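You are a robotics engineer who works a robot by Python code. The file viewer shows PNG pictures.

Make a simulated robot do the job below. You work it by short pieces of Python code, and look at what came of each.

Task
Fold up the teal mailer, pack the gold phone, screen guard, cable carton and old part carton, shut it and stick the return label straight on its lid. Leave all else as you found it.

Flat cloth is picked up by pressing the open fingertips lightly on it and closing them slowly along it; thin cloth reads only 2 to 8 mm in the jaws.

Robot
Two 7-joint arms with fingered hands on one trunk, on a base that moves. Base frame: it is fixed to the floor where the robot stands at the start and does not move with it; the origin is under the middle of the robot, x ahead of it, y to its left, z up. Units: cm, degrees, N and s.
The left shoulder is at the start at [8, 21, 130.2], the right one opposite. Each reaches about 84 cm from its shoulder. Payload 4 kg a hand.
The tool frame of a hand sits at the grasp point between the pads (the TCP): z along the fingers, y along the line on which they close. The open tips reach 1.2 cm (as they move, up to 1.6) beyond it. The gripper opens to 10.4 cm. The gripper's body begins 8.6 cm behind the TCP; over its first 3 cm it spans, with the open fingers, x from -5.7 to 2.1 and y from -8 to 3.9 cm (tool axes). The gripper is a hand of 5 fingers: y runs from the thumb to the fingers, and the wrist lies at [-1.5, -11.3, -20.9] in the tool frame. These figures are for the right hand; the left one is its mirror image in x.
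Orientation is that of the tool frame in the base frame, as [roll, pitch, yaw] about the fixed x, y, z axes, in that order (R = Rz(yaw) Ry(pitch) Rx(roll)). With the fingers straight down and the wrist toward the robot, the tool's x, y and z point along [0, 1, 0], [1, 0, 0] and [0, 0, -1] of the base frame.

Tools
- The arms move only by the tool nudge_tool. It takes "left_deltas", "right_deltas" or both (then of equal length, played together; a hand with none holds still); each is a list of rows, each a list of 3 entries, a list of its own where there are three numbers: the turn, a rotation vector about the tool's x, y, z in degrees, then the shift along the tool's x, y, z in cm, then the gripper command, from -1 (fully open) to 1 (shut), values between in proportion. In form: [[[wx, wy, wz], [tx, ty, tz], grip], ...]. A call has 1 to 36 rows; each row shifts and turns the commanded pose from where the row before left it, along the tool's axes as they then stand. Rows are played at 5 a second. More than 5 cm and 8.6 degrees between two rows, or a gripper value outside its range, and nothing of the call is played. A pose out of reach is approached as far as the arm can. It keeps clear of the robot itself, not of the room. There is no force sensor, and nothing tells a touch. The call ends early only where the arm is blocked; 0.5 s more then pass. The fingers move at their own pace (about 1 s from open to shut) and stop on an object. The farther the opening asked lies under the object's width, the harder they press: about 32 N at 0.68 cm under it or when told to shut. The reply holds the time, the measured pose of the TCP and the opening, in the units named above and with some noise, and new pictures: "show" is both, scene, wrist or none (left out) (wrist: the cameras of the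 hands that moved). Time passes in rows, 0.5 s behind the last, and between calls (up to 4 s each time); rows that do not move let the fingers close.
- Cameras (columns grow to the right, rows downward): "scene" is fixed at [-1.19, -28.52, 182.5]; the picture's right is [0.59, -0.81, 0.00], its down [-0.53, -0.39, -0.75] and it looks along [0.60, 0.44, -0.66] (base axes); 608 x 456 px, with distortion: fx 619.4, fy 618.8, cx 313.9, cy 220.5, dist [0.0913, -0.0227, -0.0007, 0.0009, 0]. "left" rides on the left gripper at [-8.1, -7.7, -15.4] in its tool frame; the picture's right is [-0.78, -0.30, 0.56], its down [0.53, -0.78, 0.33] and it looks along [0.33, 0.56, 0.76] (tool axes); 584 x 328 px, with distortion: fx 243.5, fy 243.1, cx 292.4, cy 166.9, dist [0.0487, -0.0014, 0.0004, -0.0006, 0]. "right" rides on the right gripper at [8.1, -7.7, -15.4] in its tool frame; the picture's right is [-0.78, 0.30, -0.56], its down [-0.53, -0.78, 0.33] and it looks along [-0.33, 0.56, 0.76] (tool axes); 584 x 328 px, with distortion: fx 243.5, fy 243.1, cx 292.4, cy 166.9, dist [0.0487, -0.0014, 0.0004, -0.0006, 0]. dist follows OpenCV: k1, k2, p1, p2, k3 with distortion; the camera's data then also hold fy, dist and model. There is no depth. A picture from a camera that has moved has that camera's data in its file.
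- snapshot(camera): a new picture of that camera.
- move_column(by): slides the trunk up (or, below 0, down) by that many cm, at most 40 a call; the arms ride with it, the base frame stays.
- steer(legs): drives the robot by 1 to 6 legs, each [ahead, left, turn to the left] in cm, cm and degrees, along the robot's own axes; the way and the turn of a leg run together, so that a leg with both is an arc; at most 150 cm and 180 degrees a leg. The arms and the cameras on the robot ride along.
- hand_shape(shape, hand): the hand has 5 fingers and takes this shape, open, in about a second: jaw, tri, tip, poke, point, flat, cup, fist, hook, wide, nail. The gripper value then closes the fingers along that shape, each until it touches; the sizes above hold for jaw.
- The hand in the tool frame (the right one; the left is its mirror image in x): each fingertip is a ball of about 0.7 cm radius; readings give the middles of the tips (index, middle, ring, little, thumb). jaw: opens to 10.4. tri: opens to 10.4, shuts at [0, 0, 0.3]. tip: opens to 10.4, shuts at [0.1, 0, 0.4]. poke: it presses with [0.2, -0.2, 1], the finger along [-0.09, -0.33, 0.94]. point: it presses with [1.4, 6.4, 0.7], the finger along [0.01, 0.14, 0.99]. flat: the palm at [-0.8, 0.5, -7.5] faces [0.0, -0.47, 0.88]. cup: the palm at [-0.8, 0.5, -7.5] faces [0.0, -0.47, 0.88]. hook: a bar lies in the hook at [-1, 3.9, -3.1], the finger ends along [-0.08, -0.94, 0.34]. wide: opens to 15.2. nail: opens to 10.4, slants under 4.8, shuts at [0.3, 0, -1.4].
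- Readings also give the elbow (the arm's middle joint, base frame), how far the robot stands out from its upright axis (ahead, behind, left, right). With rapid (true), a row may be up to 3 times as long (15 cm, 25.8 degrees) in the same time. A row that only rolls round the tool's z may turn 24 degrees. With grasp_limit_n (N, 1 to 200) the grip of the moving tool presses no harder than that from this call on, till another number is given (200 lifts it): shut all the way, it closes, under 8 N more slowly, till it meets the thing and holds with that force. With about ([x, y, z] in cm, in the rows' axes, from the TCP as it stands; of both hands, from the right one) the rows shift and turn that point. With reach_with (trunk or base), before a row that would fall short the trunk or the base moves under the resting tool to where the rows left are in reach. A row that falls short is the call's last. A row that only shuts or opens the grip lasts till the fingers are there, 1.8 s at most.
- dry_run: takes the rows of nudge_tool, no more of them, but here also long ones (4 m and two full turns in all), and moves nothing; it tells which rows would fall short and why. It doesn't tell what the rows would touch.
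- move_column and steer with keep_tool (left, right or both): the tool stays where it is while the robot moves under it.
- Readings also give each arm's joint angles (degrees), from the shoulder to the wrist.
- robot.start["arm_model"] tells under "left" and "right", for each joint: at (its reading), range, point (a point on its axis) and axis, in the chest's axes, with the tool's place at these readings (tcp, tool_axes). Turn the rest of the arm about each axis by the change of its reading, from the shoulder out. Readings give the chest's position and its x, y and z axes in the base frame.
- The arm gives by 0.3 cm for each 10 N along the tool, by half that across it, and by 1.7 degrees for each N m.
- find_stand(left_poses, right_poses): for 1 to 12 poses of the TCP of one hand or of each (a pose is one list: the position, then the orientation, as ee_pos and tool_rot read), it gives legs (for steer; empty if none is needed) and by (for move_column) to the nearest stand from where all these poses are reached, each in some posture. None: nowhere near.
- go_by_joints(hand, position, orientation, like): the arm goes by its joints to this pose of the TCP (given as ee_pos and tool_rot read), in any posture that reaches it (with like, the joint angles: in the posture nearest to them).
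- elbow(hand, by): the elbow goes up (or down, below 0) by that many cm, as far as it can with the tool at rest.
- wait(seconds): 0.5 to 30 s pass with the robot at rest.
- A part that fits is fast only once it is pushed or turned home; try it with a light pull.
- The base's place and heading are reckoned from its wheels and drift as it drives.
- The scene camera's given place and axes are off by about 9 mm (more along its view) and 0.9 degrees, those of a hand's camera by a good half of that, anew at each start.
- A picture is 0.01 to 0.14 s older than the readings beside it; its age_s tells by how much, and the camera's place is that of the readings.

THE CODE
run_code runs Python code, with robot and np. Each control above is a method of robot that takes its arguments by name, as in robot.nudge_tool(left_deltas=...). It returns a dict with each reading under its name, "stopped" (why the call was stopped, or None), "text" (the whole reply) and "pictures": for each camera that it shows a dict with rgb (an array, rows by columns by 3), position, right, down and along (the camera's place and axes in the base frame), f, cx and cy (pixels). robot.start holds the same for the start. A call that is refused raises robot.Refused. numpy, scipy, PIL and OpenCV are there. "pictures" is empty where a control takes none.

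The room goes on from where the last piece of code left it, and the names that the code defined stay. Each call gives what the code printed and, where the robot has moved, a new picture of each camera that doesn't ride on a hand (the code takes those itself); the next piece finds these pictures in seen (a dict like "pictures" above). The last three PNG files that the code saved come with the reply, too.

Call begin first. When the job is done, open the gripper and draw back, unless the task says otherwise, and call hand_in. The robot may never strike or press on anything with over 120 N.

Request:
begin()

```text
The code runs in /workdir/runs/start0.
clock: 0.0
left_ee_pos: [33.48, 32.02, 104.87]
left_tool_rot: [179.9, -0.3, 90.0]
left_opening: 10.36
left_shape: jaw
left_fingertips: [[-0.58, 5.76, 0.34], [1.19, 5.94, 0.48], [2.77, 6.04, 0.0], [4.28, 5.71, -1.93], [0.03, -5.87, 0.23]]
left_joint angles: [27.8, 9.1, 19.7, 135.3, 26.7, -114.5, -30.3]
left_elbow: [10.84, 22.06, 100.12]
right_ee_pos: [49.1, -5.21, 101.69]
right_tool_rot: [-180.0, -0.1, 90.0]
right_opening: 10.35
right_shape: jaw
right_fingertips: [[0.56, 5.84, 0.33], [-1.1, 5.9, 0.32], [-2.75, 5.91, -0.02], [-4.33, 5.68, -1.91], [-0.02, -5.86, 0.2]]
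right_joint angles: [-33.5, 24.6, 6.5, 105.7, -19.0, -95.1, 19.0]
right_elbow: [16.8, -15.03, 102.09]
trunk travel left (down, up): [-67.7, 16.3]
robot x, y, heading: [-0.15, -0.15, 0.0]
stands out: [56.7, 27.0, 38.3, 31.1]
chest position: [1.39, -1.17, 130.33]
chest axes: [[0.9999, 0.0001, -0.0109], [0.0, 1.0, 0.0084], [0.0109, -0.0084, 0.9999]]
at 0 s; pictures: scene
```

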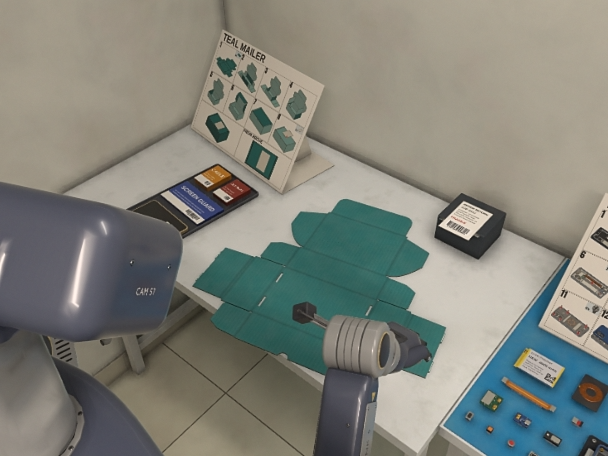

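```python
import numpy as np, cv2, json
from PIL import Image
print(robot.start.keys())
print(robot.start['arm_model'])
print([m for m in dir(robot) if not m.startswith('_')])
def save(p,name,s=2):
    im=Image.fromarray(p['rgb']); im=im.resize((im.width*s,im.height*s),Image.LANCZOS); im.save(name)
P={}
for c in ['scene','left','right']:
    r=robot.snapshot(camera=c); P[c]=r['pictures'][c]; save(P[c],c+'.png'); print({k:v for k,v in P[c].items() if k!='rgb'})
```

```text
dict_keys(['stopped', 'text', 'clock', 'left_ee_pos', 'left_tool_rot', 'left_opening', 'left_shape', 'left_fingertips', 'left_joint angles', 'left_elbow', 'right_ee_pos', 'right_tool_rot', 'right_opening', 'right_shape', 'right_fingertips', 'right_joint angles', 'right_elbow', 'trunk travel left (down, up)', 'robot x, y, heading', 'stands out', 'chest position', 'chest axes', 'pictures', 'arm_model'])
{'left': {'at': [27.82, 9.13, 19.66, 135.31, 26.68, -114.49, -30.26], 'range': [[-107.0, 107.0], [-66.0, 124.0], [-147.0, 147.0], [2.0, 147.0], [-164.0, 164.0], [-115.0, 115.0], [-172.0, 172.0]], 'point': [[6.51, 22.15, 6.78], [6.59, 22.09, -0.22], [7.95, 22.68, -9.09], [9.8, 22.6, -30.11], [12.09, 25.96, -21.19], [19.42, 35.52, -4.72], [23.76, 35.45, -10.21]], 'axis': [[-0.0109, 0.0084, 0.9999], [0.4667, -0.8843, 0.0125], [-0.1511, -0.0658, 0.9863], [0.7327, -0.6773, 0.067], [-0.3592, -0.4685, -0.8071], [0.3951, -0.8599, 0.3233], [-0.6205, 0.0096, 0.7841]], 'slides': [False, False, False, False, False, False, False], 'tcp': [31.25, 33.76, -25.35], 'tool_axes': [[0.0001, 0.9999, -0.0122], [0.9997, 0.0002, 0.0236], [0.0236, -0.0122, -0.9996]]}, 'right': {'at': [-33.52, 24.6, 6.54, 105.65, -18.96, -95.07, 18.99], 'range': [[-107.0, 107.0], [-66.0, 124.0], [-147.0, 147.0], [2.0, 147.0], [-164.0, 164.0], [-115.0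, 115.0], [-172.0, 172.0]], 'point': [[6.51, -19.85, 7.13], [6.59, -19.91, 0.13], [9.8, -17.91, -8.03], [15.67, -14.06, -27.92], [21.12, -11.52, -20.18], [35.1, -4.74, -6.95], [39.43, -4.81, -12.45]], 'axis': [[0.0109, -0.0084, -0.9999], [0.5522, -0.8336, 0.013], [0.3569, 0.2223, -0.9073], [0.4628, -0.8858, -0.035], [0.6851, 0.3323, 0.6482], [0.2549, -0.943, 0.214], [0.6192, -0.0108, -0.7852]], 'slides': [False, False, False, False, False, False, False], 'tcp': [46.9, -3.52, -27.64], 'tool_axes': [[0.0007, 0.9999, -0.0133], [0.9998, -0.0004, 0.022], [0.0219, -0.0133, -0.9997]]}}
['Refused', 'start']
{'position': array([ -1.19, -28.52, 182.5 ]), 'right': array([ 0.5916, -0.8062,  0.    ]), 'down': array([-0.5345, -0.3922, -0.7486]), 'along': array([ 0.6036,  0.4429, -0.663 ]), 'f': 619.4, 'cx': 313.9, 'cy': 220.5, 'fy': 618.8, 'dist': array([ 0.0913, -0.0227, -0.0007,  0.0009,  0.    ]), 'model': 'radial', 'age_s': 0.081}
{'position': array([ 25.77,  23.84, 120.2 ]), 'right': array([-0.2959, -0.7736, -0.5603]), 'down': array([-0.7761,  0.5367, -0.3311]), 'along': array([ 0.5569,  0.3369, -0.7592]), 'f': 243.5, 'cx': 292.4, 'cy': 166.9, 'fy': 243.1, 'dist': array([ 0.0487, -0.0014,  0.0004, -0.0006,  0.    ]), 'model': 'radial', 'age_s': 0.089}
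{'position': array([ 41.37,   2.72, 117.33]), 'right': array([ 0.2958, -0.7788,  0.5531]), 'down': array([-0.7769, -0.5331, -0.3351]), 'along': array([ 0.5558, -0.3306, -0.7628]), 'f': 243.5, 'cx': 292.4, 'cy': 166.9, 'fy': 243.1, 'dist': array([ 0.0487, -0.0014,  0.0004, -0.0006,  0.    ]), 'model': 'radial', 'age_s': 0.094}
at 0 s; pictures: scene.png, left.png, right.png
```

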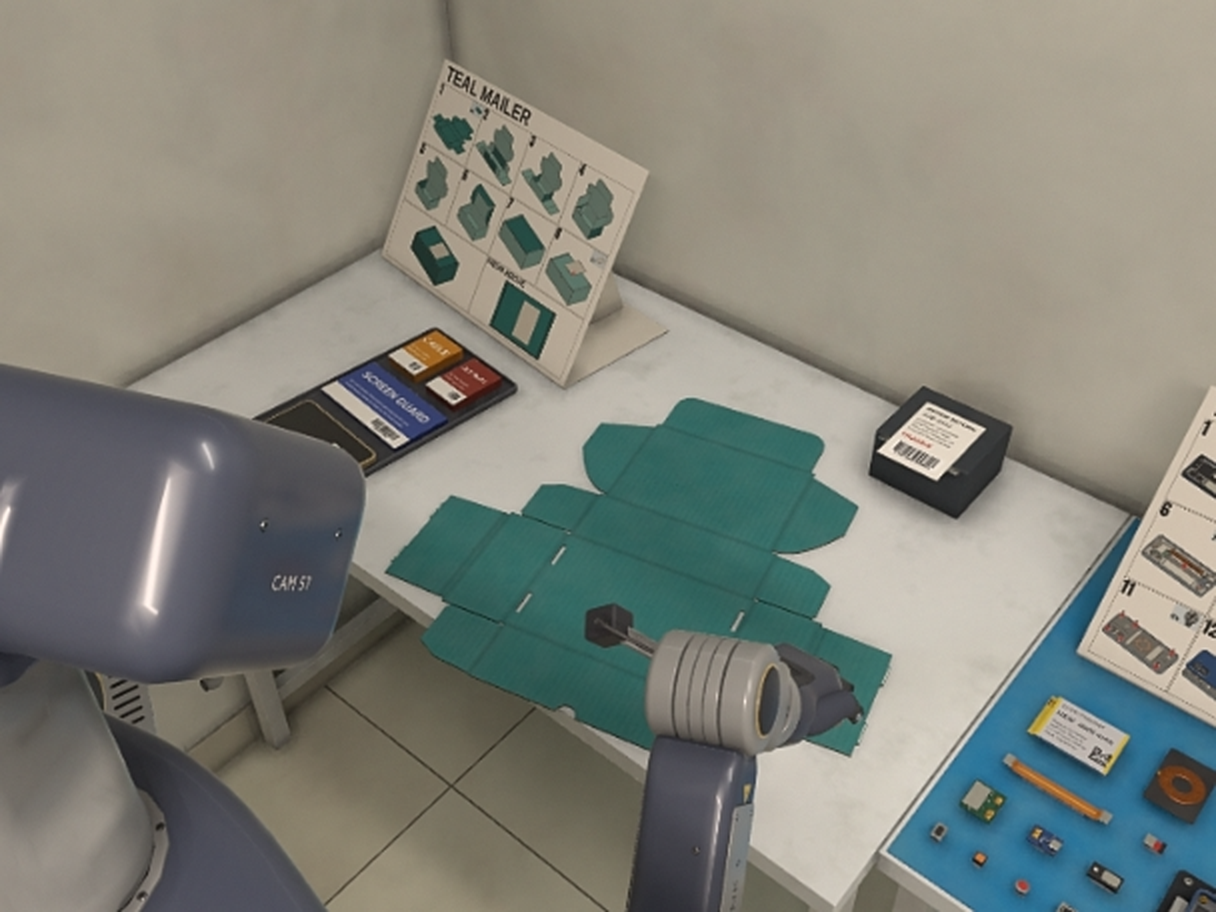

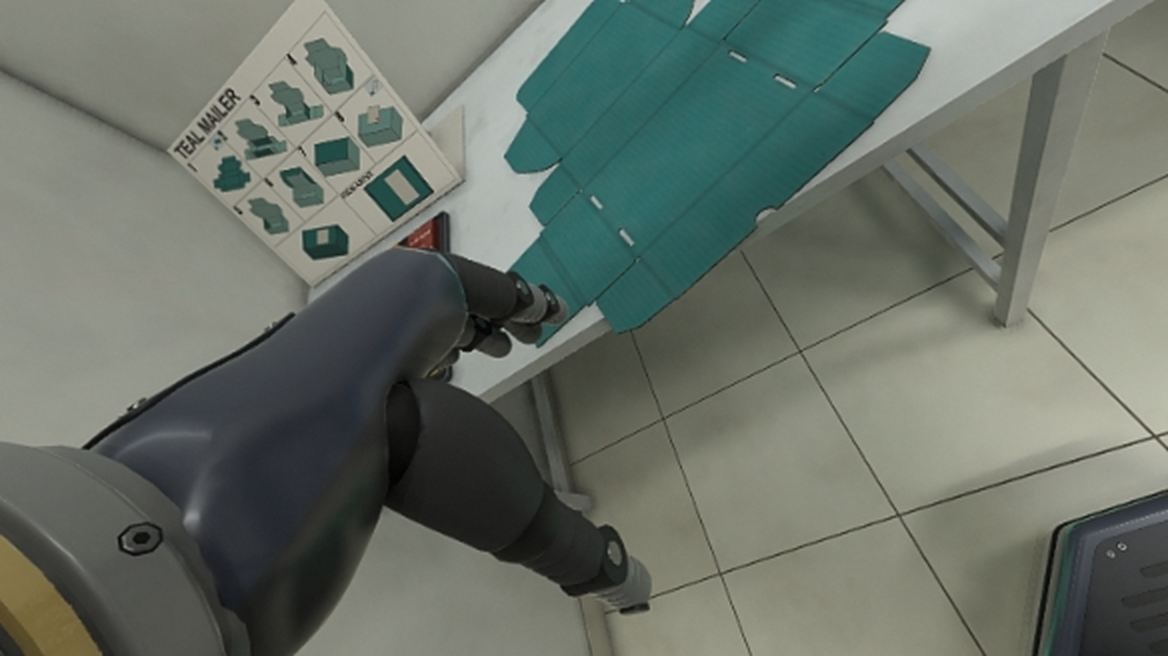

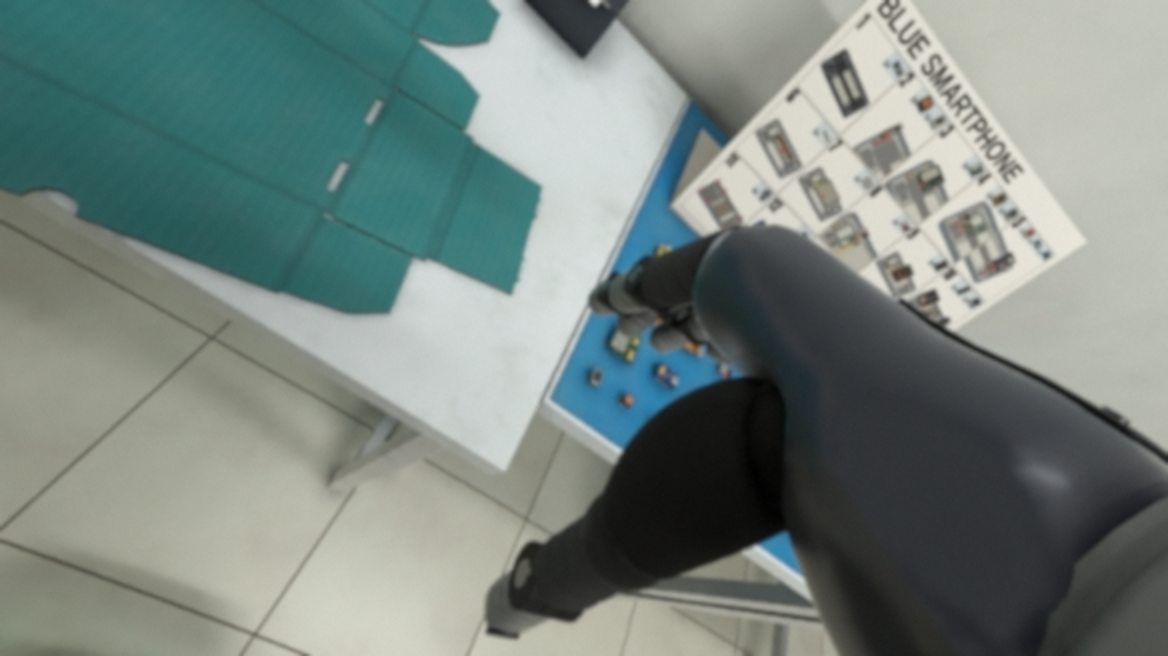

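```python
from scipy.spatial.transform import Rotation as Rot
np.set_printoptions(precision=2,suppress=True,linewidth=160)
def Kof(p): return np.array([[p['f'],0,p['cx']],[0,p['fy'],p['cy']],[0,0,1.]])
def Rc(p):
    M=np.stack([p['right'],p['down'],p['along']],1); u,s,v=np.linalg.svd(M); return u@v
def ray(p,uv):
    n=cv2.undistortPoints(np.array([[uv]],float),Kof(p),np.array(p['dist'],float))[0,0]
    d=Rc(p)@np.array([n[0],n[1],1]); return np.array(p['position'],float),d/np.linalg.norm(d)
def onz(p,uv,z):
    o,d=ray(p,uv); return o+d*(z-o[2])/d[2]
def proj(p,X):
    X=np.atleast_2d(np.array(X,float)); Y=(X-p['position'])@Rc(p)
    return cv2.projectPoints(Y,np.zeros(3),np.zeros(3),Kof(p),np.array(p['dist'],float))[0][:,0]
def tri(*obs):
    A=np.zeros((3,3));b=np.zeros(3);rs=[]
    for p,uv in obs:
        o,d=ray(p,uv);M=np.eye(3)-np.outer(d,d);A+=M;b+=M@o;rs.append((o,M))
    X=np.linalg.solve(A,b); return X,[round(float(np.linalg.norm(M@(X-o))),2) for o,M in rs]
h=lambda u,v:((u+.5)/2-.5,(v+.5)/2-.5)
S,L,R=P['scene'],P['left'],P['right']
print(tri((S,h(558,556)),(L,h(597,202))))
print(tri((S,h(523,603)),(L,h(627,238))))
print(tri((S,h(738,621)),(L,h(737,56)),(R,h(374,112))))
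print(tri((S,h(891,655)),(R,h(541,186))))
print(tri((S,h(851,756)),(R,h(511,294))))
print(tri((S,h(845,905)),(R,h(505,472))))
print(tri((S,h(447,60)),(L,h(167,151))))
print(tri((S,h(564,386)),(L,h(463,180))))
print(tri((S,h(381,252)),(L,h(311,289))))
def crop(p,box,name,s=6):
    im=Image.fromarray(p['rgb']).crop(box); im=im.resize((im.width*s,im.height*s),Image.BICUBIC); im.save(name)
crop(S,(180,20,340,200),'a.png',6)
```

```text
(array([71.29, 34.4 , 79.88]), [0.5, 0.5])
(array([63.47, 33.06, 80.04]), [0.5, 0.5])
(array([75.28, 13.11, 80.06]), [0.32, 0.59, 0.27])
(array([80.11, -2.23, 81.38]), [0.04, 0.04])
(array([66.96, -4.7 , 81.15]), [0.16, 0.16])
(array([ 53.04, -11.14,  81.  ]), [0.63, 0.63])
(array([120.26,  92.31, 104.93]), [0.3, 0.3])
(array([96.64, 53.44, 78.88]), [0.58, 0.58])
(array([107.98,  98.56,  76.87]), [0.32, 0.32])
at 0 s; pictures: a.png
```

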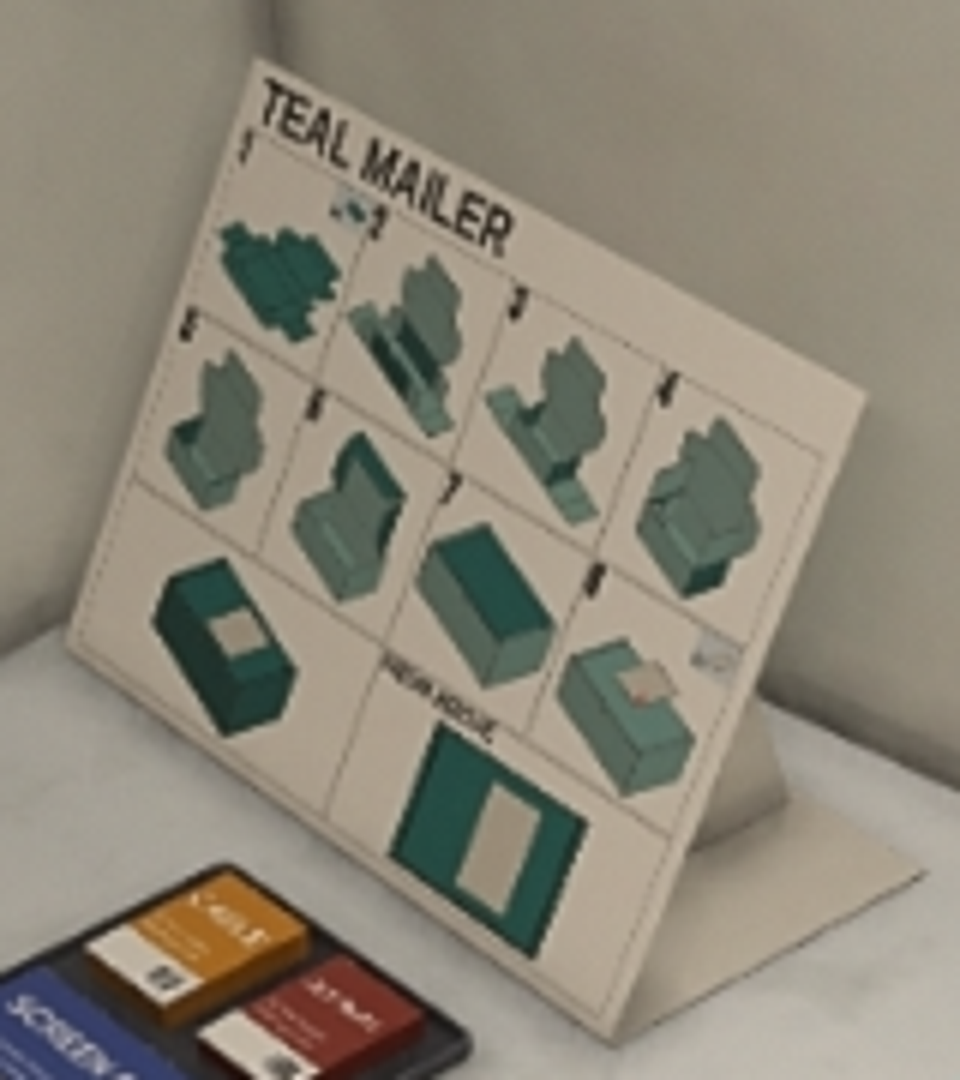

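```python
def topview(p,z,x0,x1,y0,y1,s=8,name=None,grid=10):
    xs=np.arange(x1,x0,-1/s); ys=np.arange(y1,y0,-1/s)
    X,Y=np.meshgrid(xs,ys,indexing='ij'); pts=np.stack([X.ravel(),Y.ravel(),np.full(X.size,z)],1)
    Yc=(pts-p['position'])@Rc(p); a=Yc[:,0]/Yc[:,2]; b=Yc[:,1]/Yc[:,2]; r2=a*a+b*b; k=p['dist']
    f=1+k[0]*r2+k[1]*r2*r2
    u=(a*f+2*k[2]*a*b+k[3]*(r2+2*a*a))*p['f']+p['cx']; v=(b*f+k[2]*(r2+2*b*b)+2*k[3]*a*b)*p['fy']+p['cy']
    bad=(Yc[:,2]<=0)|(r2>4); u[bad]=-9; v[bad]=-9
    im=cv2.remap(p['rgb'],u.reshape(X.shape).astype('f4'),v.reshape(X.shape).astype('f4'),cv2.INTER_CUBIC)
    if grid:
        ov=im.copy()
        for x in np.arange(np.ceil(x0/grid)*grid,x1,grid):
            r=int(round((x1-x)*s)); cv2.line(ov,(0,r),(im.shape[1],r),(255,255,0),1)
        for y in np.arange(np.ceil(y0/grid)*grid,y1,grid):
            c=int(round((y1-y)*s)); cv2.line(ov,(c,0),(c,im.shape[0]),(255,255,0),1)
        im=cv2.addWeighted(im,.7,ov,.3,0)
        for x in np.arange(np.ceil(x0/grid)*grid,x1,grid): cv2.putText(im,'%g'%x,(2,int((x1-x)*s)-2),0,.45,(255,60,60),1)
        for y in np.arange(np.ceil(y0/grid)*grid,y1,grid): cv2.putText(im,'%g'%y,(int((y1-y)*s)+2,12),0,.45,(255,60,60),1)
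    if name: Image.fromarray(im).save(name)
    return im
topview(S,80.5,35,130,-30,105,9,'a.png');
```

```text
at 0 s; pictures: a.png
```

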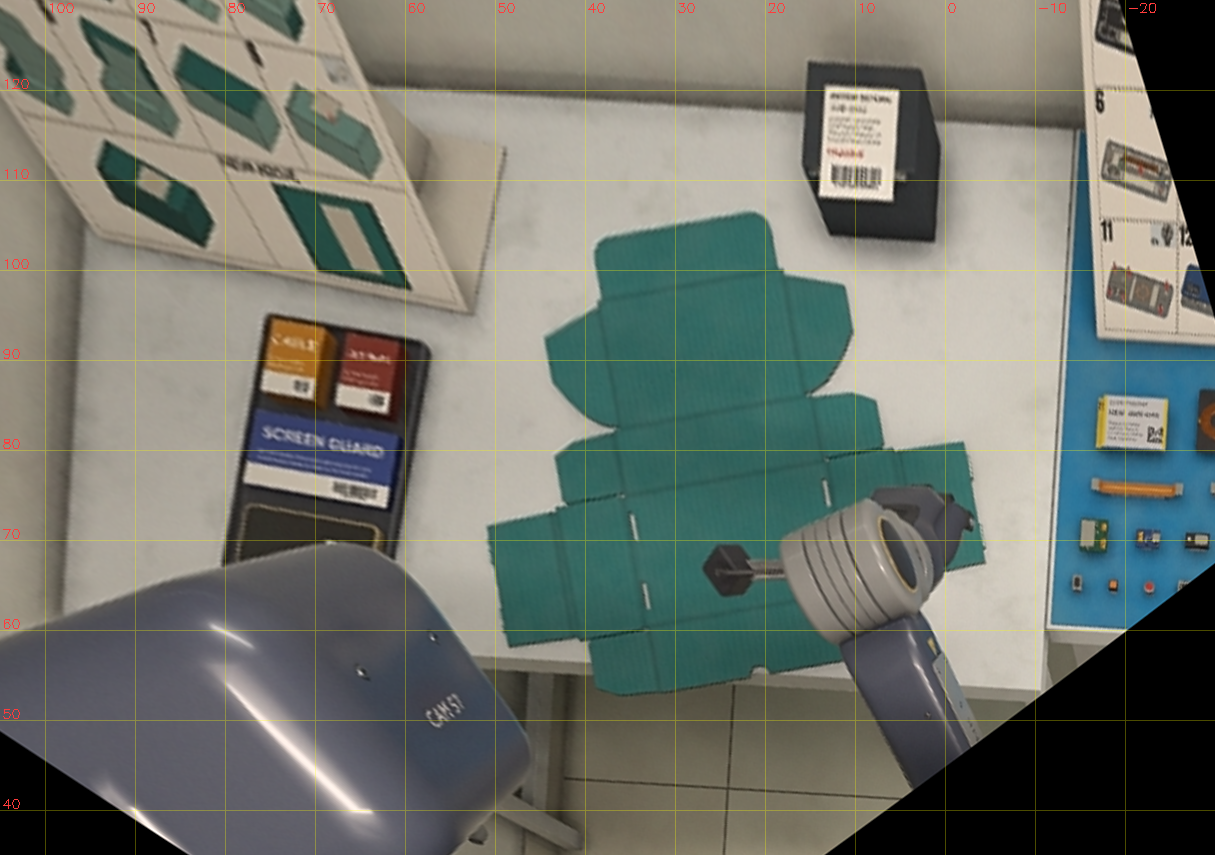

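```python
ST={'r':robot.start}
GR={'left':-1.,'right':-1.}
def upd(r):
    if 'left_ee_pos' in r: ST['r']=r
    if r.get('stopped'): print('STOPPED:',r['stopped'])
    return r
def pose(hd,r=None):
    r=r or ST['r']; return np.array(r[hd+'_ee_pos'],float),Rot.from_euler('xyz',r[hd+'_tool_rot'],degrees=True).as_matrix()
def rpy(M): return Rot.from_matrix(M).as_euler('xyz',degrees=True).tolist()
def Rz(a): return Rot.from_euler('z',a,degrees=True).as_matrix()
def Ry(a): return Rot.from_euler('y',a,degrees=True).as_matrix()
def Rx(a): return Rot.from_euler('x',a,degrees=True).as_matrix()
def Rax(ax,a): ax=np.array(ax,float); return Rot.from_rotvec(ax/np.linalg.norm(ax)*np.radians(a)).as_matrix()
D0=np.array([[0,1,0],[1,0,0],[0,0,-1.]]).T
def status():
    r=ST['r']
    for hd in ['left','right']: print(hd,r[hd+'_ee_pos'],r[hd+'_tool_rot'],r[hd+'_shape'],'open',r[hd+'_opening'],'q',r[hd+'_joint angles'],'elb',r[hd+'_elbow'])
    print('base',r['robot x, y, heading'],'chest',r['chest position'],'t',r['clock'])
r=upd(robot.steer(legs=[[0,45,0],[15,0,0]])); print(r['text'])
```

```text
clock: 4.6
left_ee_pos: [48.94, 78.15, 104.98]
left_tool_rot: [-180.0, -0.4, 90.1]
left_opening: 10.36
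left_shape: jaw
left_fingertips: [[-0.58, 5.76, 0.34], [1.19, 5.94, 0.48], [2.77, 6.04, 0.0], [4.28, 5.71, -1.93], [0.03, -5.87, 0.23]]
left_joint angles: [27.6, 7.7, 19.6, 138.4, 27.0, -115.2, -29.5]
left_elbow: [25.59, 67.31, 100.18]
right_ee_pos: [64.75, 40.91, 101.63]
right_tool_rot: [-179.9, -0.1, 90.1]
right_opening: 10.35
right_shape: jaw
right_fingertips: [[0.56, 5.84, 0.33], [-1.1, 5.9, 0.32], [-2.75, 5.91, -0.02], [-4.33, 5.68, -1.91], [-0.02, -5.86, 0.2]]
right_joint angles: [-33.2, 22.8, 7.0, 108.8, -18.2, -95.6, 18.3]
right_elbow: [31.75, 30.44, 101.7]
trunk travel left (down, up): [-67.7, 16.3]
robot x, y, heading: [15.19, 45.82, -0.0]
stands out: [56.8, 26.9, 38.4, 29.8]
chest position: [17.93, 46.09, 130.36]
chest axes: [[0.9998, 0.0023, -0.0197], [-0.0024, 1.0, -0.0012], [0.0197, 0.0013, 0.9998]]
at 5 s; pictures: scene
```

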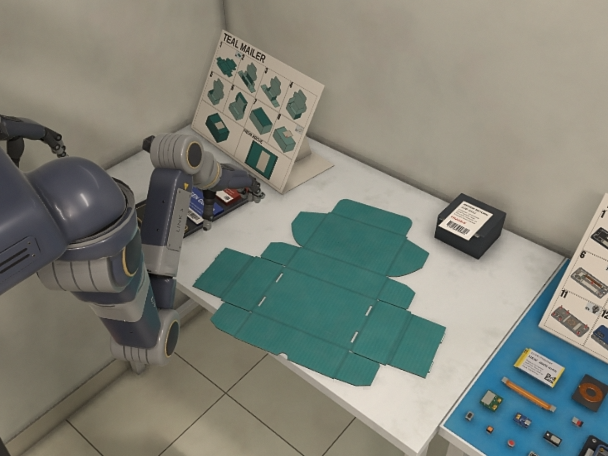

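```python
S0=seen['scene']
CMD={}
def sync(hd=None):
    for k in ([hd] if hd else ['left','right']): CMD[k]=pose(k)
sync()
def interp(a,b,n):
    (p0,R0),(p1,R1)=a,b; rv=Rot.from_matrix(R0.T@R1).as_rotvec()
    return [(p0+(p1-p0)*k/n,R0@Rot.from_rotvec(rv*k/n).as_matrix()) for k in range(1,n+1)]
def nsteps(a,b,v,w):
    return max(1,int(np.ceil(np.linalg.norm(b[0]-a[0])/v-1e-6)),int(np.ceil(np.degrees(Rot.from_matrix(a[1].T@b[1]).magnitude())/w-1e-6)))
def torows(start,seq,g):
    rows=[];p,Rm=start
    for i,(p1,R1) in enumerate(seq):
        rows.append([np.degrees(Rot.from_matrix(Rm.T@R1).as_rotvec()).tolist(),(Rm.T@(p1-p)).tolist(),float(g[i] if hasattr(g,'__len__') else g)]);p,Rm=p1,R1
    return rows
def path(L=None,R=None,v=3.,w=7.,gl=None,gr=None,show='none',dry=False,**kw):
    # L,R: lists of waypoints (p,Rm), equal length if both
    W={k:[(np.array(a,float),b) for a,b in x] for k,x in (('left',L),('right',R)) if x is not None}
    G={'left':GR['left'] if gl is None else gl,'right':GR['right'] if gr is None else gr}
    cur={k:CMD[k] for k in W}; seq={k:[] for k in W}
    for i in range(len(next(iter(W.values())))):
        n=max(nsteps(cur[k],W[k][i],v,w) for k in W)
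        for k in W: seq[k]+=interp(cur[k],W[k][i],n); cur[k]=W[k][i]
    N=len(next(iter(seq.values())))
    if dry:
        st=max(1,int(np.ceil(N/35))); idx=list(range(st-1,N,st)); 
        if idx[-1]!=N-1: idx.append(N-1)
        return robot.dry_run(**{k+'_deltas':torows(CMD[k],[seq[k][i] for i in idx],G[k]) for k in W})['text']
    for i in range(0,N,36):
        r=upd(robot.nudge_tool(show=show if i+36>=N else 'none',**{k+'_deltas':torows(CMD[k],seq[k][i:i+36],G[k]) for k in W},**kw))
        for k in W: CMD[k]=seq[k][min(i+36,N)-1]; GR[k]=G[k]
        if r.get('stopped'):
            for k in W: sync(k)
            break
    for k in W:
        p,Rm=pose(k); print(k,'at',p,'err',p-W[k][-1][0],'ang %.1f'%np.degrees(Rot.from_matrix(Rm.T@W[k][-1][1]).magnitude()),'open',r[k+'_opening'])
    return r
def mv(hd,*wps,g=None,**kw):
    return path(L=list(wps),gl=g,**kw) if hd=='left' else path(R=list(wps),gr=g,**kw)
def snap(c,name=None,s=2):
    p=robot.snapshot(camera=c)['pictures'][c]
    if name: save(p,name,s)
    return p
CAM={'left':(np.array([-8.1,-7.7,-15.4]),np.array([[-.78,-.30,.56],[.53,-.78,.33],[.33,.56,.76]]).T),'right':(np.array([8.1,-7.7,-15.4]),np.array([[-.78,.30,-.56],[-.53,-.78,.33],[-.33,.56,.76]]).T)}
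# left hand: tilt fingers forward so the camera faces the board
Rt=Rz(-15)@Ry(-10)@D0
print(mv('left',([80,74,101],Rt),dry=True))
print(Rt@CAM['left'][1], np.array([80,74,101])+Rt@CAM['left'][0])
```

```text
every row is in reach
left fingertips at the last pose, as now bent (base frame): [[85.2, 71.8, 101.6], [85.8, 73.4, 101.5], [86.2, 75.0, 101.9], [86.0, 76.6, 103.8], [74.2, 75.4, 99.7]]
[[-0.39 -0.55  0.75]
 [-0.7   0.7   0.14]
 [-0.6  -0.46 -0.65]] [ 68.    68.83 114.83]
at 5 s; pictures: scene
```

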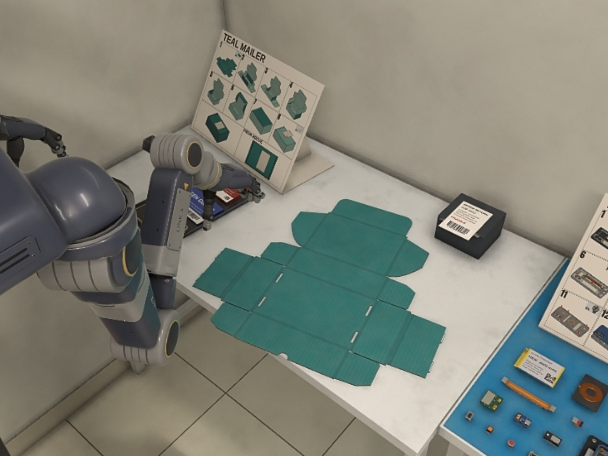

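```python
Rt=Rz(-10)@Ry(-15)@D0
r=mv('left',([84,80,100],Rt))
p=snap('left','a.png',2); B1=p
status()
```

```text
left at [83.98 79.81 99.86] err [-0.02 -0.19 -0.14] ang 0.5 open 10.36
left [83.98, 79.81, 99.86] [165.4, -0.3, 79.9] jaw open 10.36 q [16.3, 41.2, 9.3, 68.7, 23.9, -65.7, -37.4] elb [40.92, 71.77, 106.34]
right [64.69, 40.84, 101.83] [-179.9, -0.1, 90.1] jaw open 10.35 q [-33.2, 22.8, 7.0, 109.1, -18.2, -95.9, 18.2] elb [31.66, 30.74, 101.96]
base [15.18, 45.82, -0.0] chest [18.11, 46.02, 130.32] t 7.4
at 7 s; pictures: scene, a.png
```

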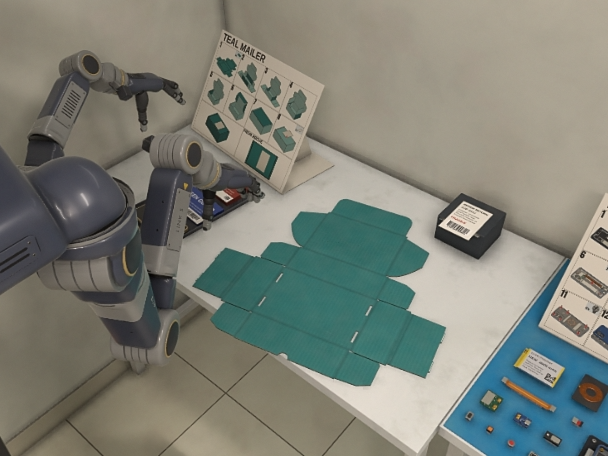

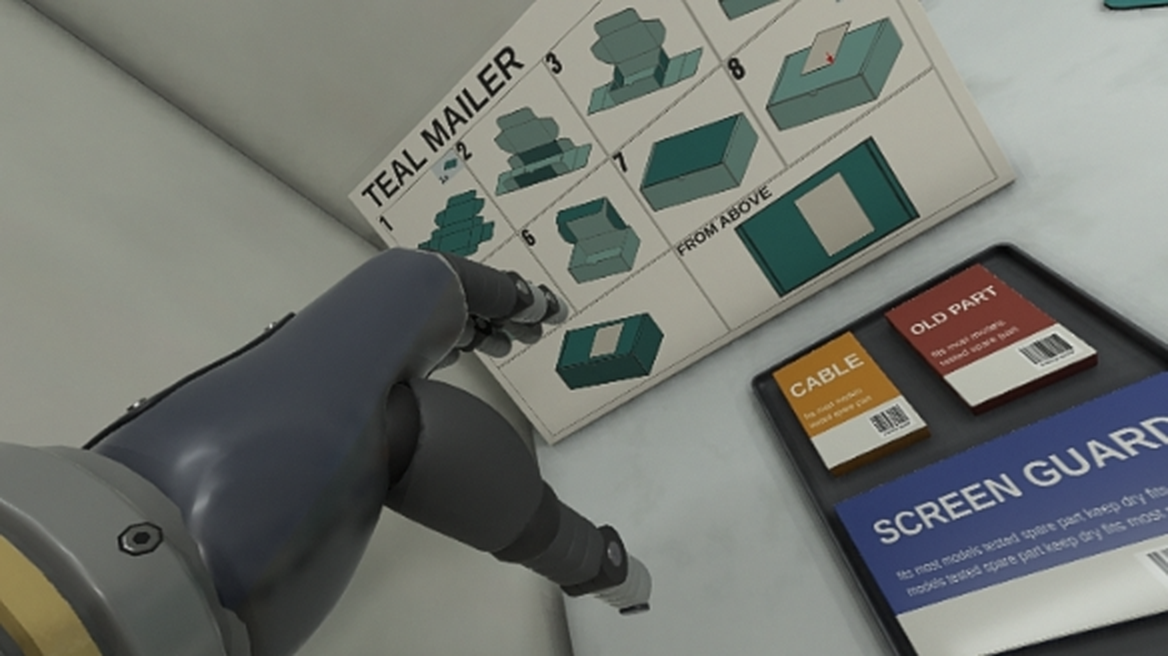

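```python
Rt=Rz(-25)@Ry(-35)@D0
r=mv('left',([95,80,103],Rt))
p=snap('left'); B2=p
crop(p,(180,0,584,328),'a.png',3)
r=mv('left',([93,69,101],Rt))
p=snap('left'); B3=p
crop(p,(140,0,544,328),'b.png',3)
```

```text
left at [ 95.04  79.87 102.85] err [ 0.04 -0.13 -0.15] ang 0.7 open 10.36
left at [ 92.96  68.95 100.98] err [-0.04 -0.05 -0.02] ang 0.4 open 10.36
at 11 s; pictures: scene, a.png, b.png
```

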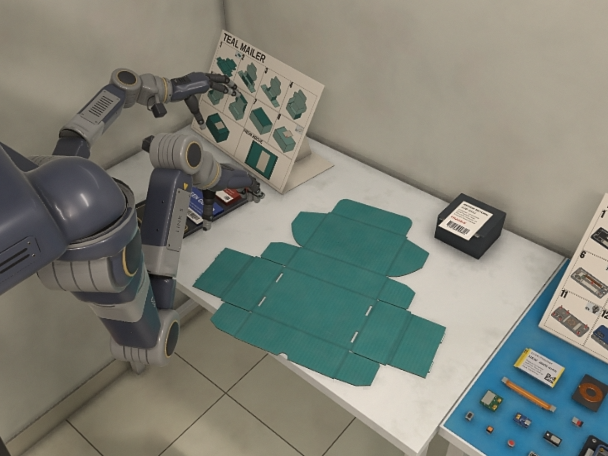

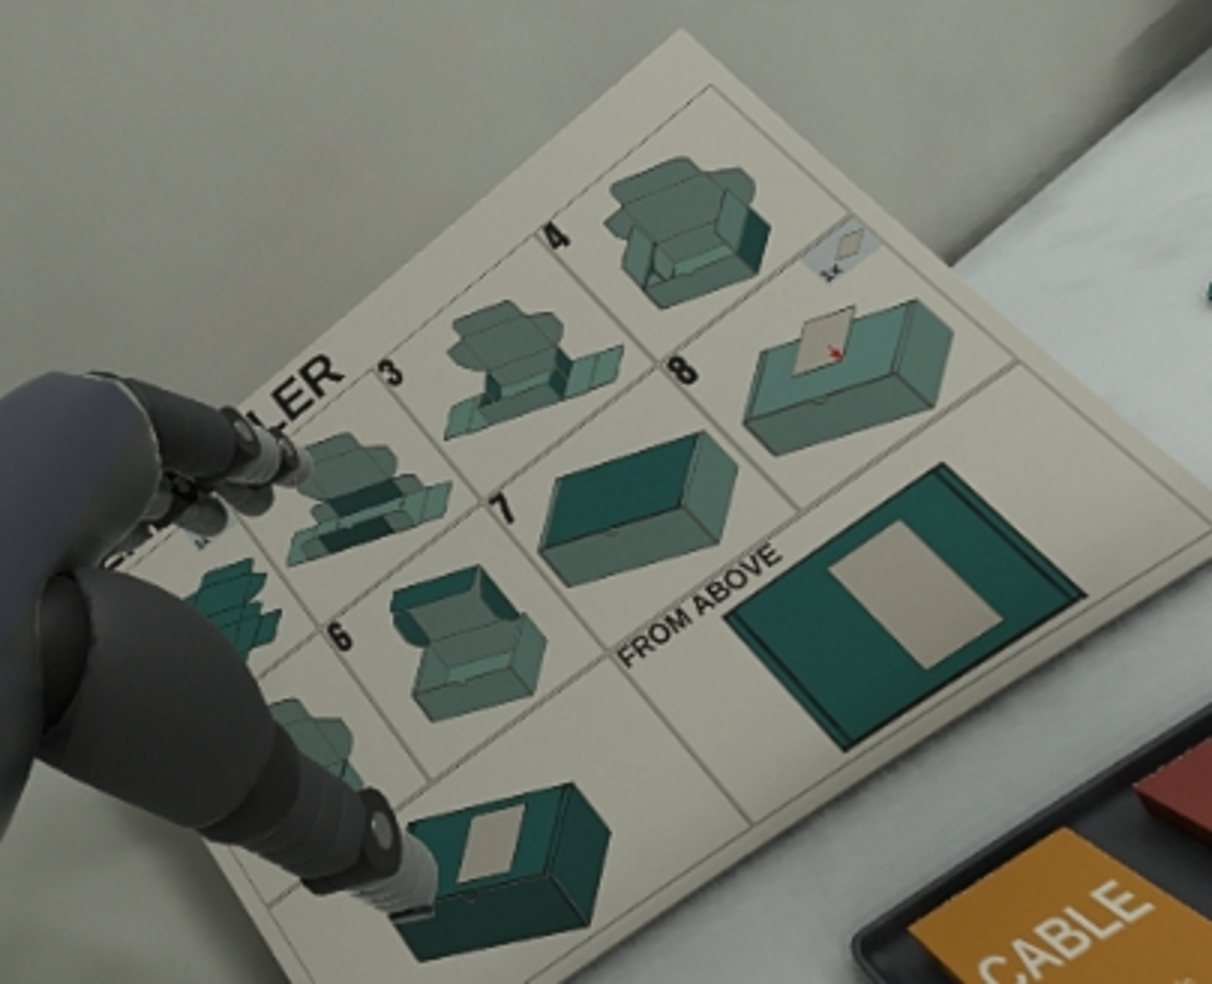

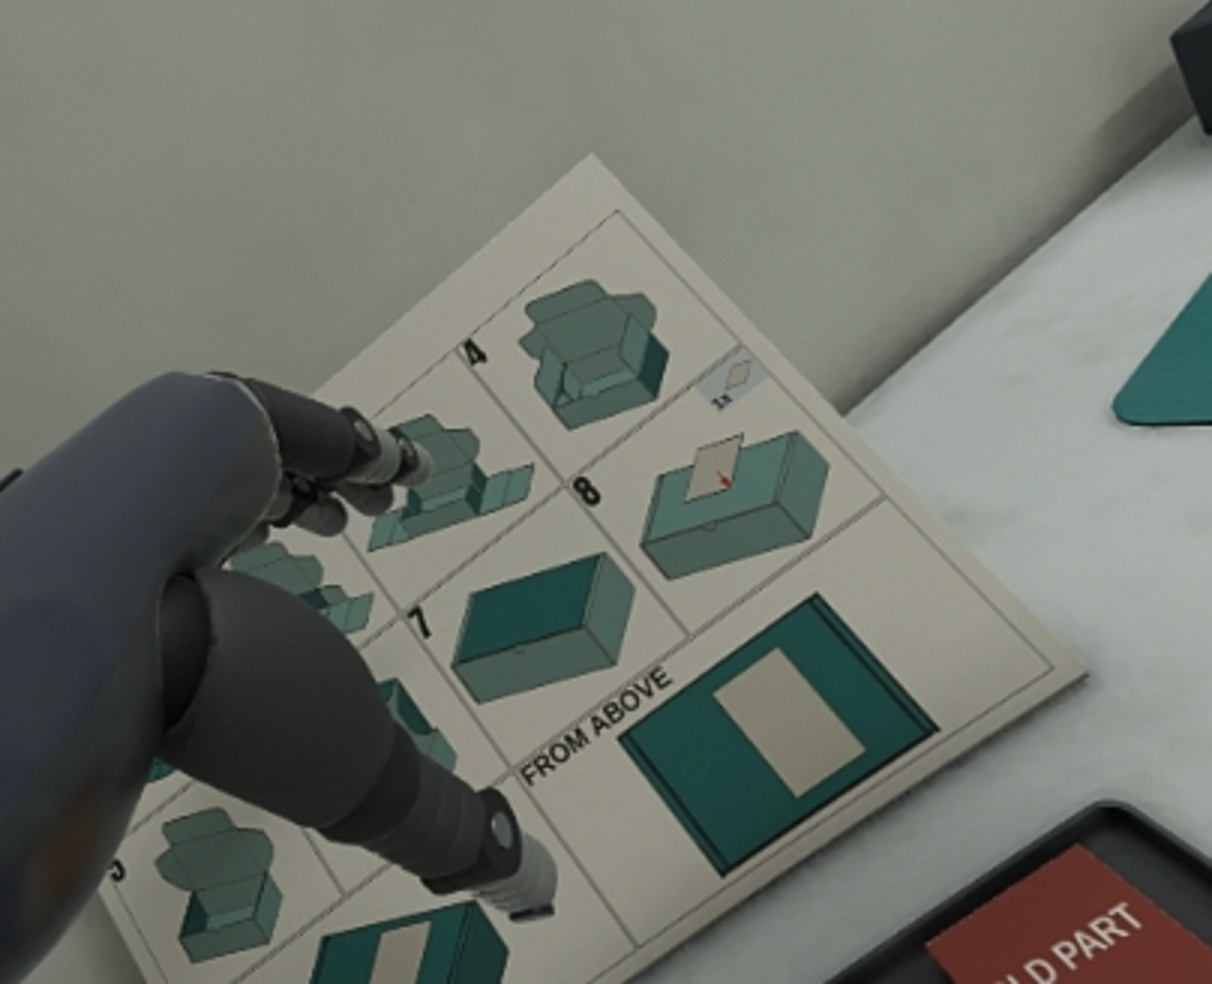

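```python
r=mv('right',([50,18,108],D0))
Rt=Rz(-20)@Ry(0)@D0
r=mv('left',([78,76,98],Rt))
T1=snap('left','a.png')
r=mv('left',([66,76,98],Rt))
T2=snap('left','b.png')
r=mv('left',([66,52,98],Rz(-35)@D0))
T3=snap('left','c.png')
```

```text
right at [ 49.55  17.72 108.03] err [-0.45 -0.28  0.03] ang 0.1 open 10.37
left at [77.71 75.91 97.95] err [-0.29 -0.09 -0.05] ang 0.5 open 10.36
left at [65.87 75.99 98.01] err [-0.13 -0.01  0.01] ang 0.4 open 10.36
left at [66.   51.84 97.98] err [ 0.   -0.16 -0.02] ang 0.0 open 10.36
at 21 s; pictures: scene, a.png, b.png, c.png
```

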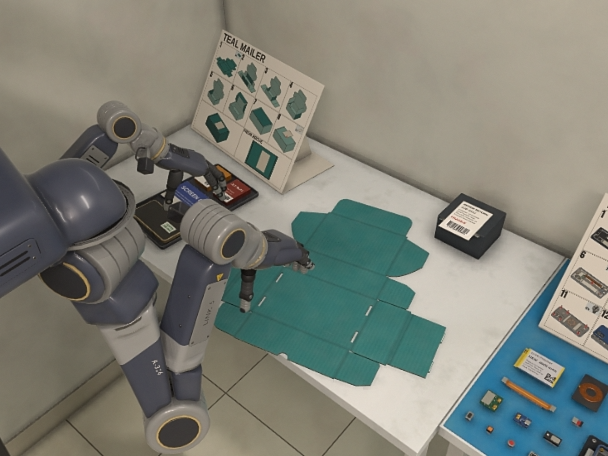

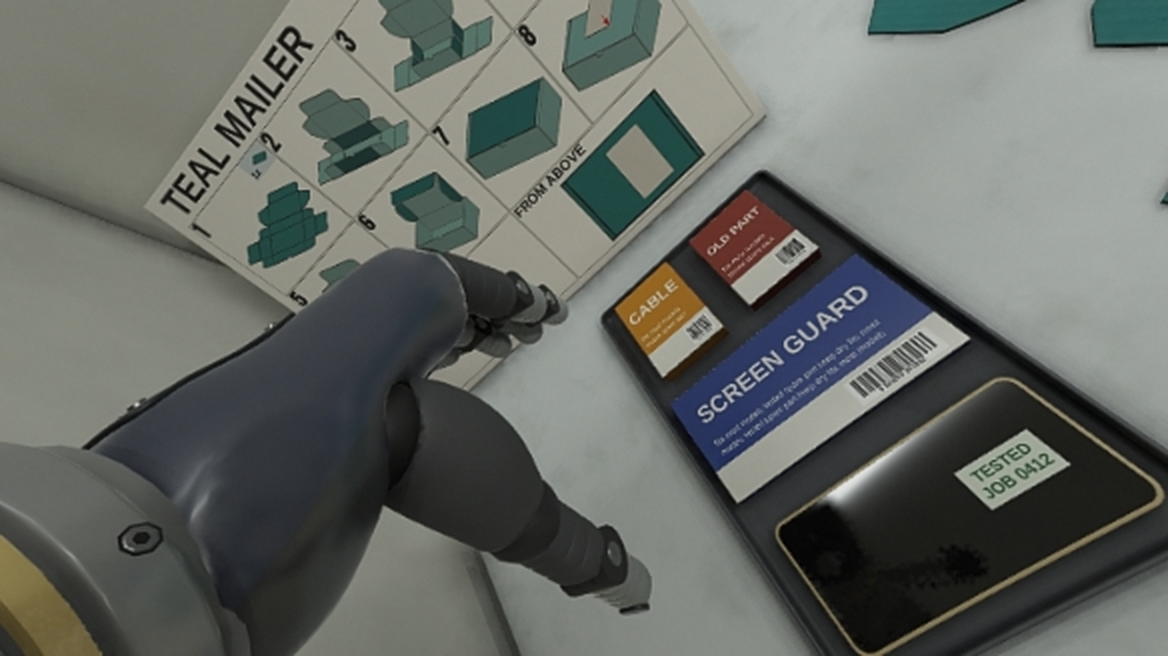

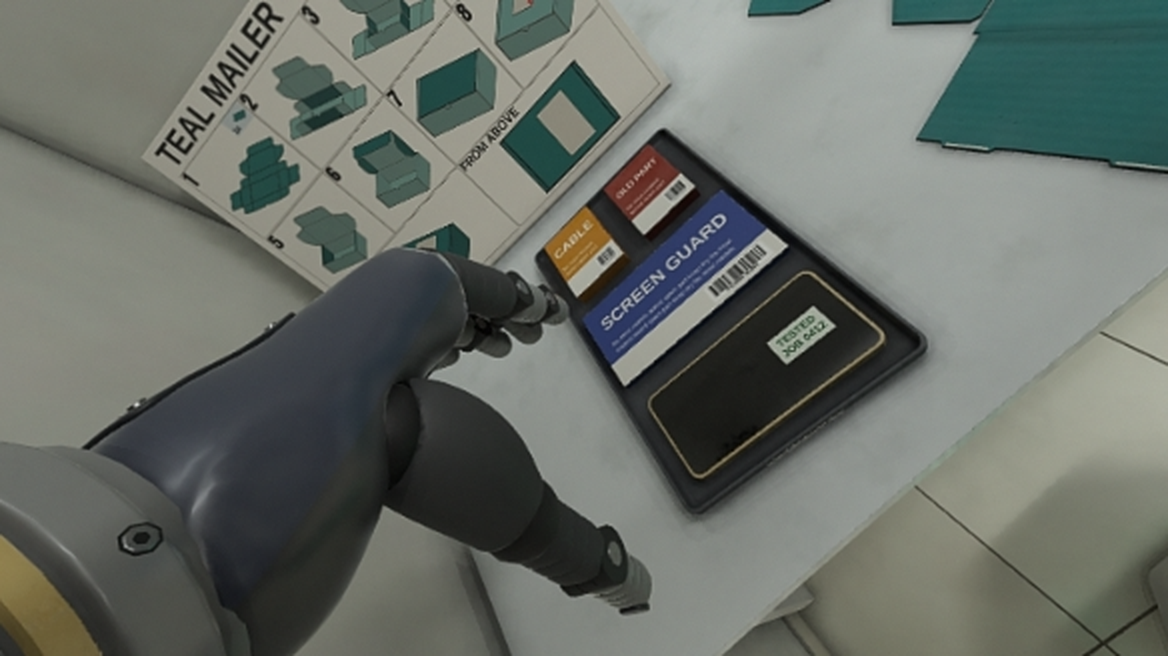

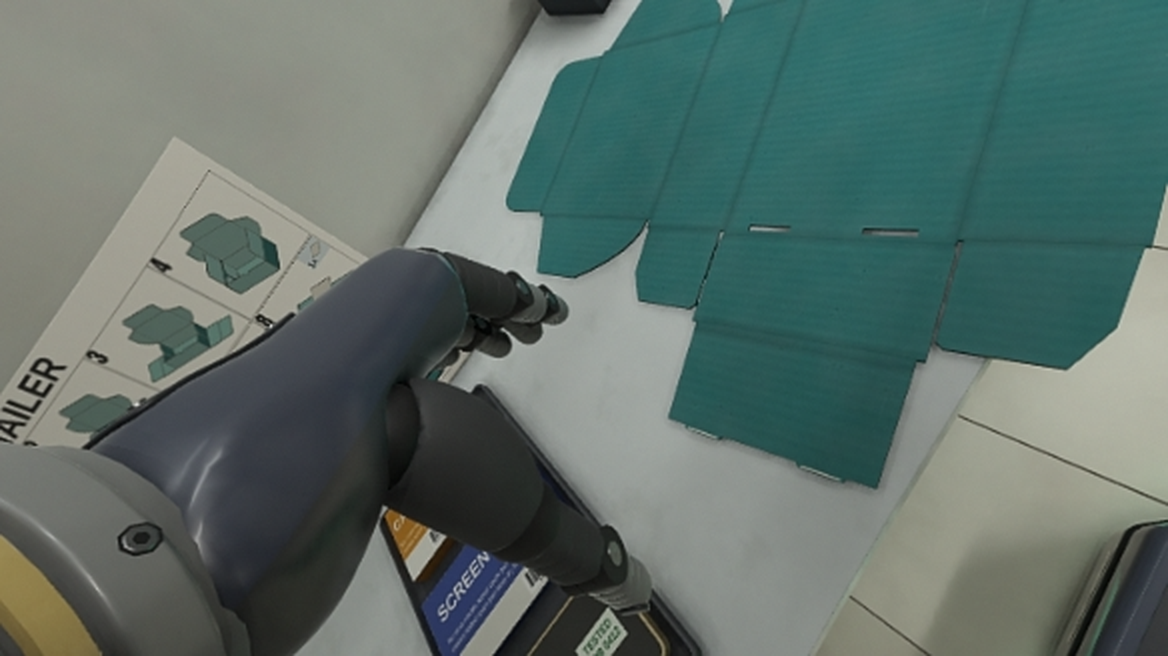

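```python
r=mv('left',([62,66,104],D0))
r=mv('right',([58,22,104],D0))
r=upd(robot.steer(legs=[[2,-24,0]]))
r=upd(robot.wait(seconds=2))
r=robot.snapshot(camera='scene'); print(r.keys())
def resync(n=4):
    ps={'left':[],'right':[]}
    for i in range(n):
        r=upd(robot.wait(seconds=.5))
        for k in ps: ps[k].append(pose(k))
    for k in ps: CMD[k]=(np.mean([a for a,b in ps[k]],0),Rot.from_matrix([b for a,b in ps[k]]).mean().as_matrix())
    return ps
ps=resync(6)
for k in ps: print(np.array([np.r_[a,rpy(b)] for a,b in ps[k]]))
status()
```

```text
left at [ 61.68  65.97 103.96] err [-0.32 -0.03 -0.04] ang 0.4 open 10.36
right at [ 57.41  21.9  104.11] err [-0.59 -0.1   0.11] ang 0.3 open 10.37
dict_keys(['stopped', 'text', 'taken', 'pictures'])
[[  63.91   41.    104.05 -179.8    -0.3    90.  ]
 [  63.91   41.    104.05 -179.8    -0.3    90.  ]
 [  63.91   41.    104.05 -179.8    -0.3    90.  ]
 [  63.91   41.    104.05 -179.8    -0.3    90.  ]
 [  63.91   41.    104.05 -179.8    -0.3    90.  ]
 [  63.91   41.    104.05 -179.8    -0.3    90.  ]]
[[ 59.52  -3.13 104.01 179.9   -0.5   90.  ]
 [ 59.52  -3.12 104.   179.9   -0.5   90.  ]
 [ 59.52  -3.13 104.   179.9   -0.5   90.  ]
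 [ 59.52  -3.13 104.01 179.9   -0.5   90.  ]
 [ 59.52  -3.13 104.01 179.9   -0.5   90.  ]
 [ 59.52  -3.13 104.   179.9   -0.5   90.  ]]
left [63.91, 41.0, 104.05] [-179.8, -0.3, 90.0] jaw open 10.36 q [1.1, 18.2, 0.6, 121.3, 1.0, -102.0, -1.3] elb [33.09, 42.61, 100.9]
right [59.52, -3.13, 104.0] [179.9, -0.5, 90.0] jaw open 10.37 q [55.4, 18.0, -48.1, 129.7, 16.2, -102.5, 5.1] elb [28.95, -7.02, 101.27]
base [17.92, 21.36, -0.0] chest [19.23, 20.31, 130.21] t 31.0
at 31 s; pictures: scene
```

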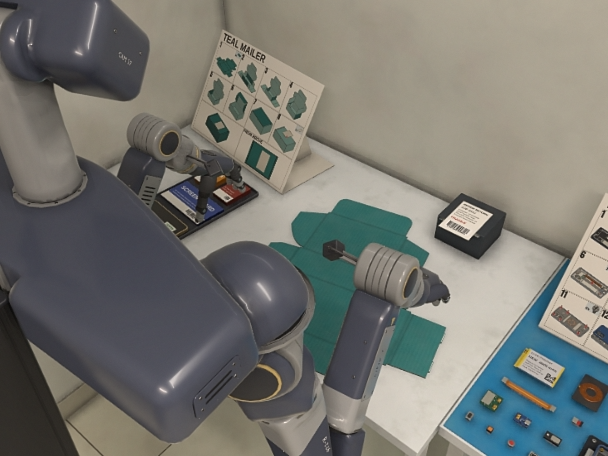

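```python
AM=robot.start['arm_model']
def chest(r=None):
    r=r or ST['r']; A=np.array(r['chest axes']).T; u,s,v=np.linalg.svd(A); return np.array(r['chest position']),u@v
def fk(hd,q,ch=None,allp=False):
    m=AM[hd]; Rm=np.eye(3); t=np.zeros(3); pts=[];axs=[]
    for i in range(7):
        a=np.array(m['axis'][i]); a=a/np.linalg.norm(a); p=np.array(m['point'][i])
        pts.append(Rm@p+t); axs.append(Rm@a)
        Ri=Rot.from_rotvec(a*np.radians(q[i]-m['at'][i])).as_matrix()
        t=Rm@(p-Ri@p)+t; Rm=Rm@Ri
    c,C=ch or chest()
    u,s,v=np.linalg.svd(np.array(m['tool_axes']).T)
    out=(C@(Rm@np.array(m['tcp'])+t)+c, C@Rm@(u@v))
    if allp: return out+(np.array(pts)@C.T+c,np.array(axs)@C.T)
    return out
for hd in ['left','right']:
    p,Rm=fk(hd,ST['r'][hd+'_joint angles']); print(p,rpy(Rm),pose(hd)[0])
def ik(hd,p,Rm,q0=None,ch=None,it=80):
    q=np.array(ST['r'][hd+'_joint angles'] if q0 is None else q0,float); lim=np.array(AM[hd]['range'])
    for k in range(it):
        pp,RR,pts,axs=fk(hd,q,ch,True)
        e=np.r_[p-pp,20*Rot.from_matrix(Rm@RR.T).as_rotvec()]
        if np.linalg.norm(e)<.03: break
        J=np.vstack([np.cross(axs,pp-pts).T,20*axs.T])
        for rep in range(2):
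            dq=np.degrees(J.T@np.linalg.solve(J@J.T+1.0*np.eye(6),e)); 
            bad=((q>=lim[:,1]-1)&(dq>0))|((q<=lim[:,0]+1)&(dq<0))
            if not bad.any(): break
            J[:,bad]=0
        dq*=min(1,15/np.abs(dq).max()); q=np.clip(q+dq,lim[:,0]+1,lim[:,1]-1)
    return q,np.linalg.norm(e),pts[3]
def grip(hd,g,n=1,**kw):
    r=upd(robot.nudge_tool(show='none',**{hd+'_deltas':[[[0,0,0],[0,0,0],g]]*n},**kw)); GR[hd]=g; return r
def shape(hd,s):
    r=upd(robot.hand_shape(shape=s,hand=hd)); GR[hd]=-1.; return r
# right hand in view of the left camera
r=path(L=[([62,34,100],Rz(-50)@D0)],R=[([68,14,96],D0)])
ims=[]
for s,g in [('nail',-1),('nail',0.2),('nail',1),('poke',-1),('point',-1),('jaw',1)]:
    if ST['r']['right_shape']!=s: shape('right',s)
    r=grip('right',g,2); print(s,g,r['right_opening'],r['right_fingertips'])
    ims.append(snap('left')['rgb'])
Image.fromarray(np.vstack([np.hstack(ims[i:i+2]) for i in (0,2,4)])).save('a.png')
```

```text
[ 62.66  41.65 104.15] [179.59278471954775, 0.1450989791246591, 90.0298674026095] [ 63.91  41.   104.05]
[ 58.34  -2.39 104.54] [179.38396441177375, 0.050035754805034006, 90.08561229430148] [ 59.52  -3.13 104.  ]
left at [61.89 34.31 99.98] err [-0.11  0.31 -0.02] ang 0.2 open 10.36
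right at [68.22 14.23 96.2 ] err [0.22 0.23 0.2 ] ang 0.2 open 10.37
nail -1 9.76 [[0.02, 5.78, 0.15], [-0.92, -0.39, -4.73], [-2.45, -0.7, -5.5], [-3.64, -0.86, -6.14], [-0.02, -6.02, 0.2]]
nail 0.2 4.12 [[0.08, 2.8, -1.41], [-0.92, -0.39, -4.73], [-2.49, -0.7, -5.62], [-3.62, -0.77, -6.2], [0.1, -2.87, -1.58]]
nail 1 0.01 [[0.38, 0.23, -1.38], [-0.88, -0.36, -5.01], [-2.5, -0.73, -5.8], [-3.58, -0.73, -6.44], [0.27, -0.72, -1.45]]
poke -1 0.01 [[0.18, 0.1, 0.31], [-0.83, -0.45, -4.67], [-2.49, -0.74, -5.51], [-3.7, -0.93, -6.22], [0.66, -0.24, -4.13]]
point -1 9.58 [[1.3, 6.19, -0.03], [-0.92, -0.7, -5.63], [-2.41, -1.01, -6.31], [-3.74, -1.1, -6.74], [1.78, 3.13, -2.65]]
jaw 1 0.0 [[0.54, 0.44, 0.41], [-1.1, 0.07, 0.3], [-2.71, 0.41, 0.07], [-4.23, 0.57, -1.19], [-0.1, -0.04, 0.08]]
at 50 s; pictures: scene, a.png
```

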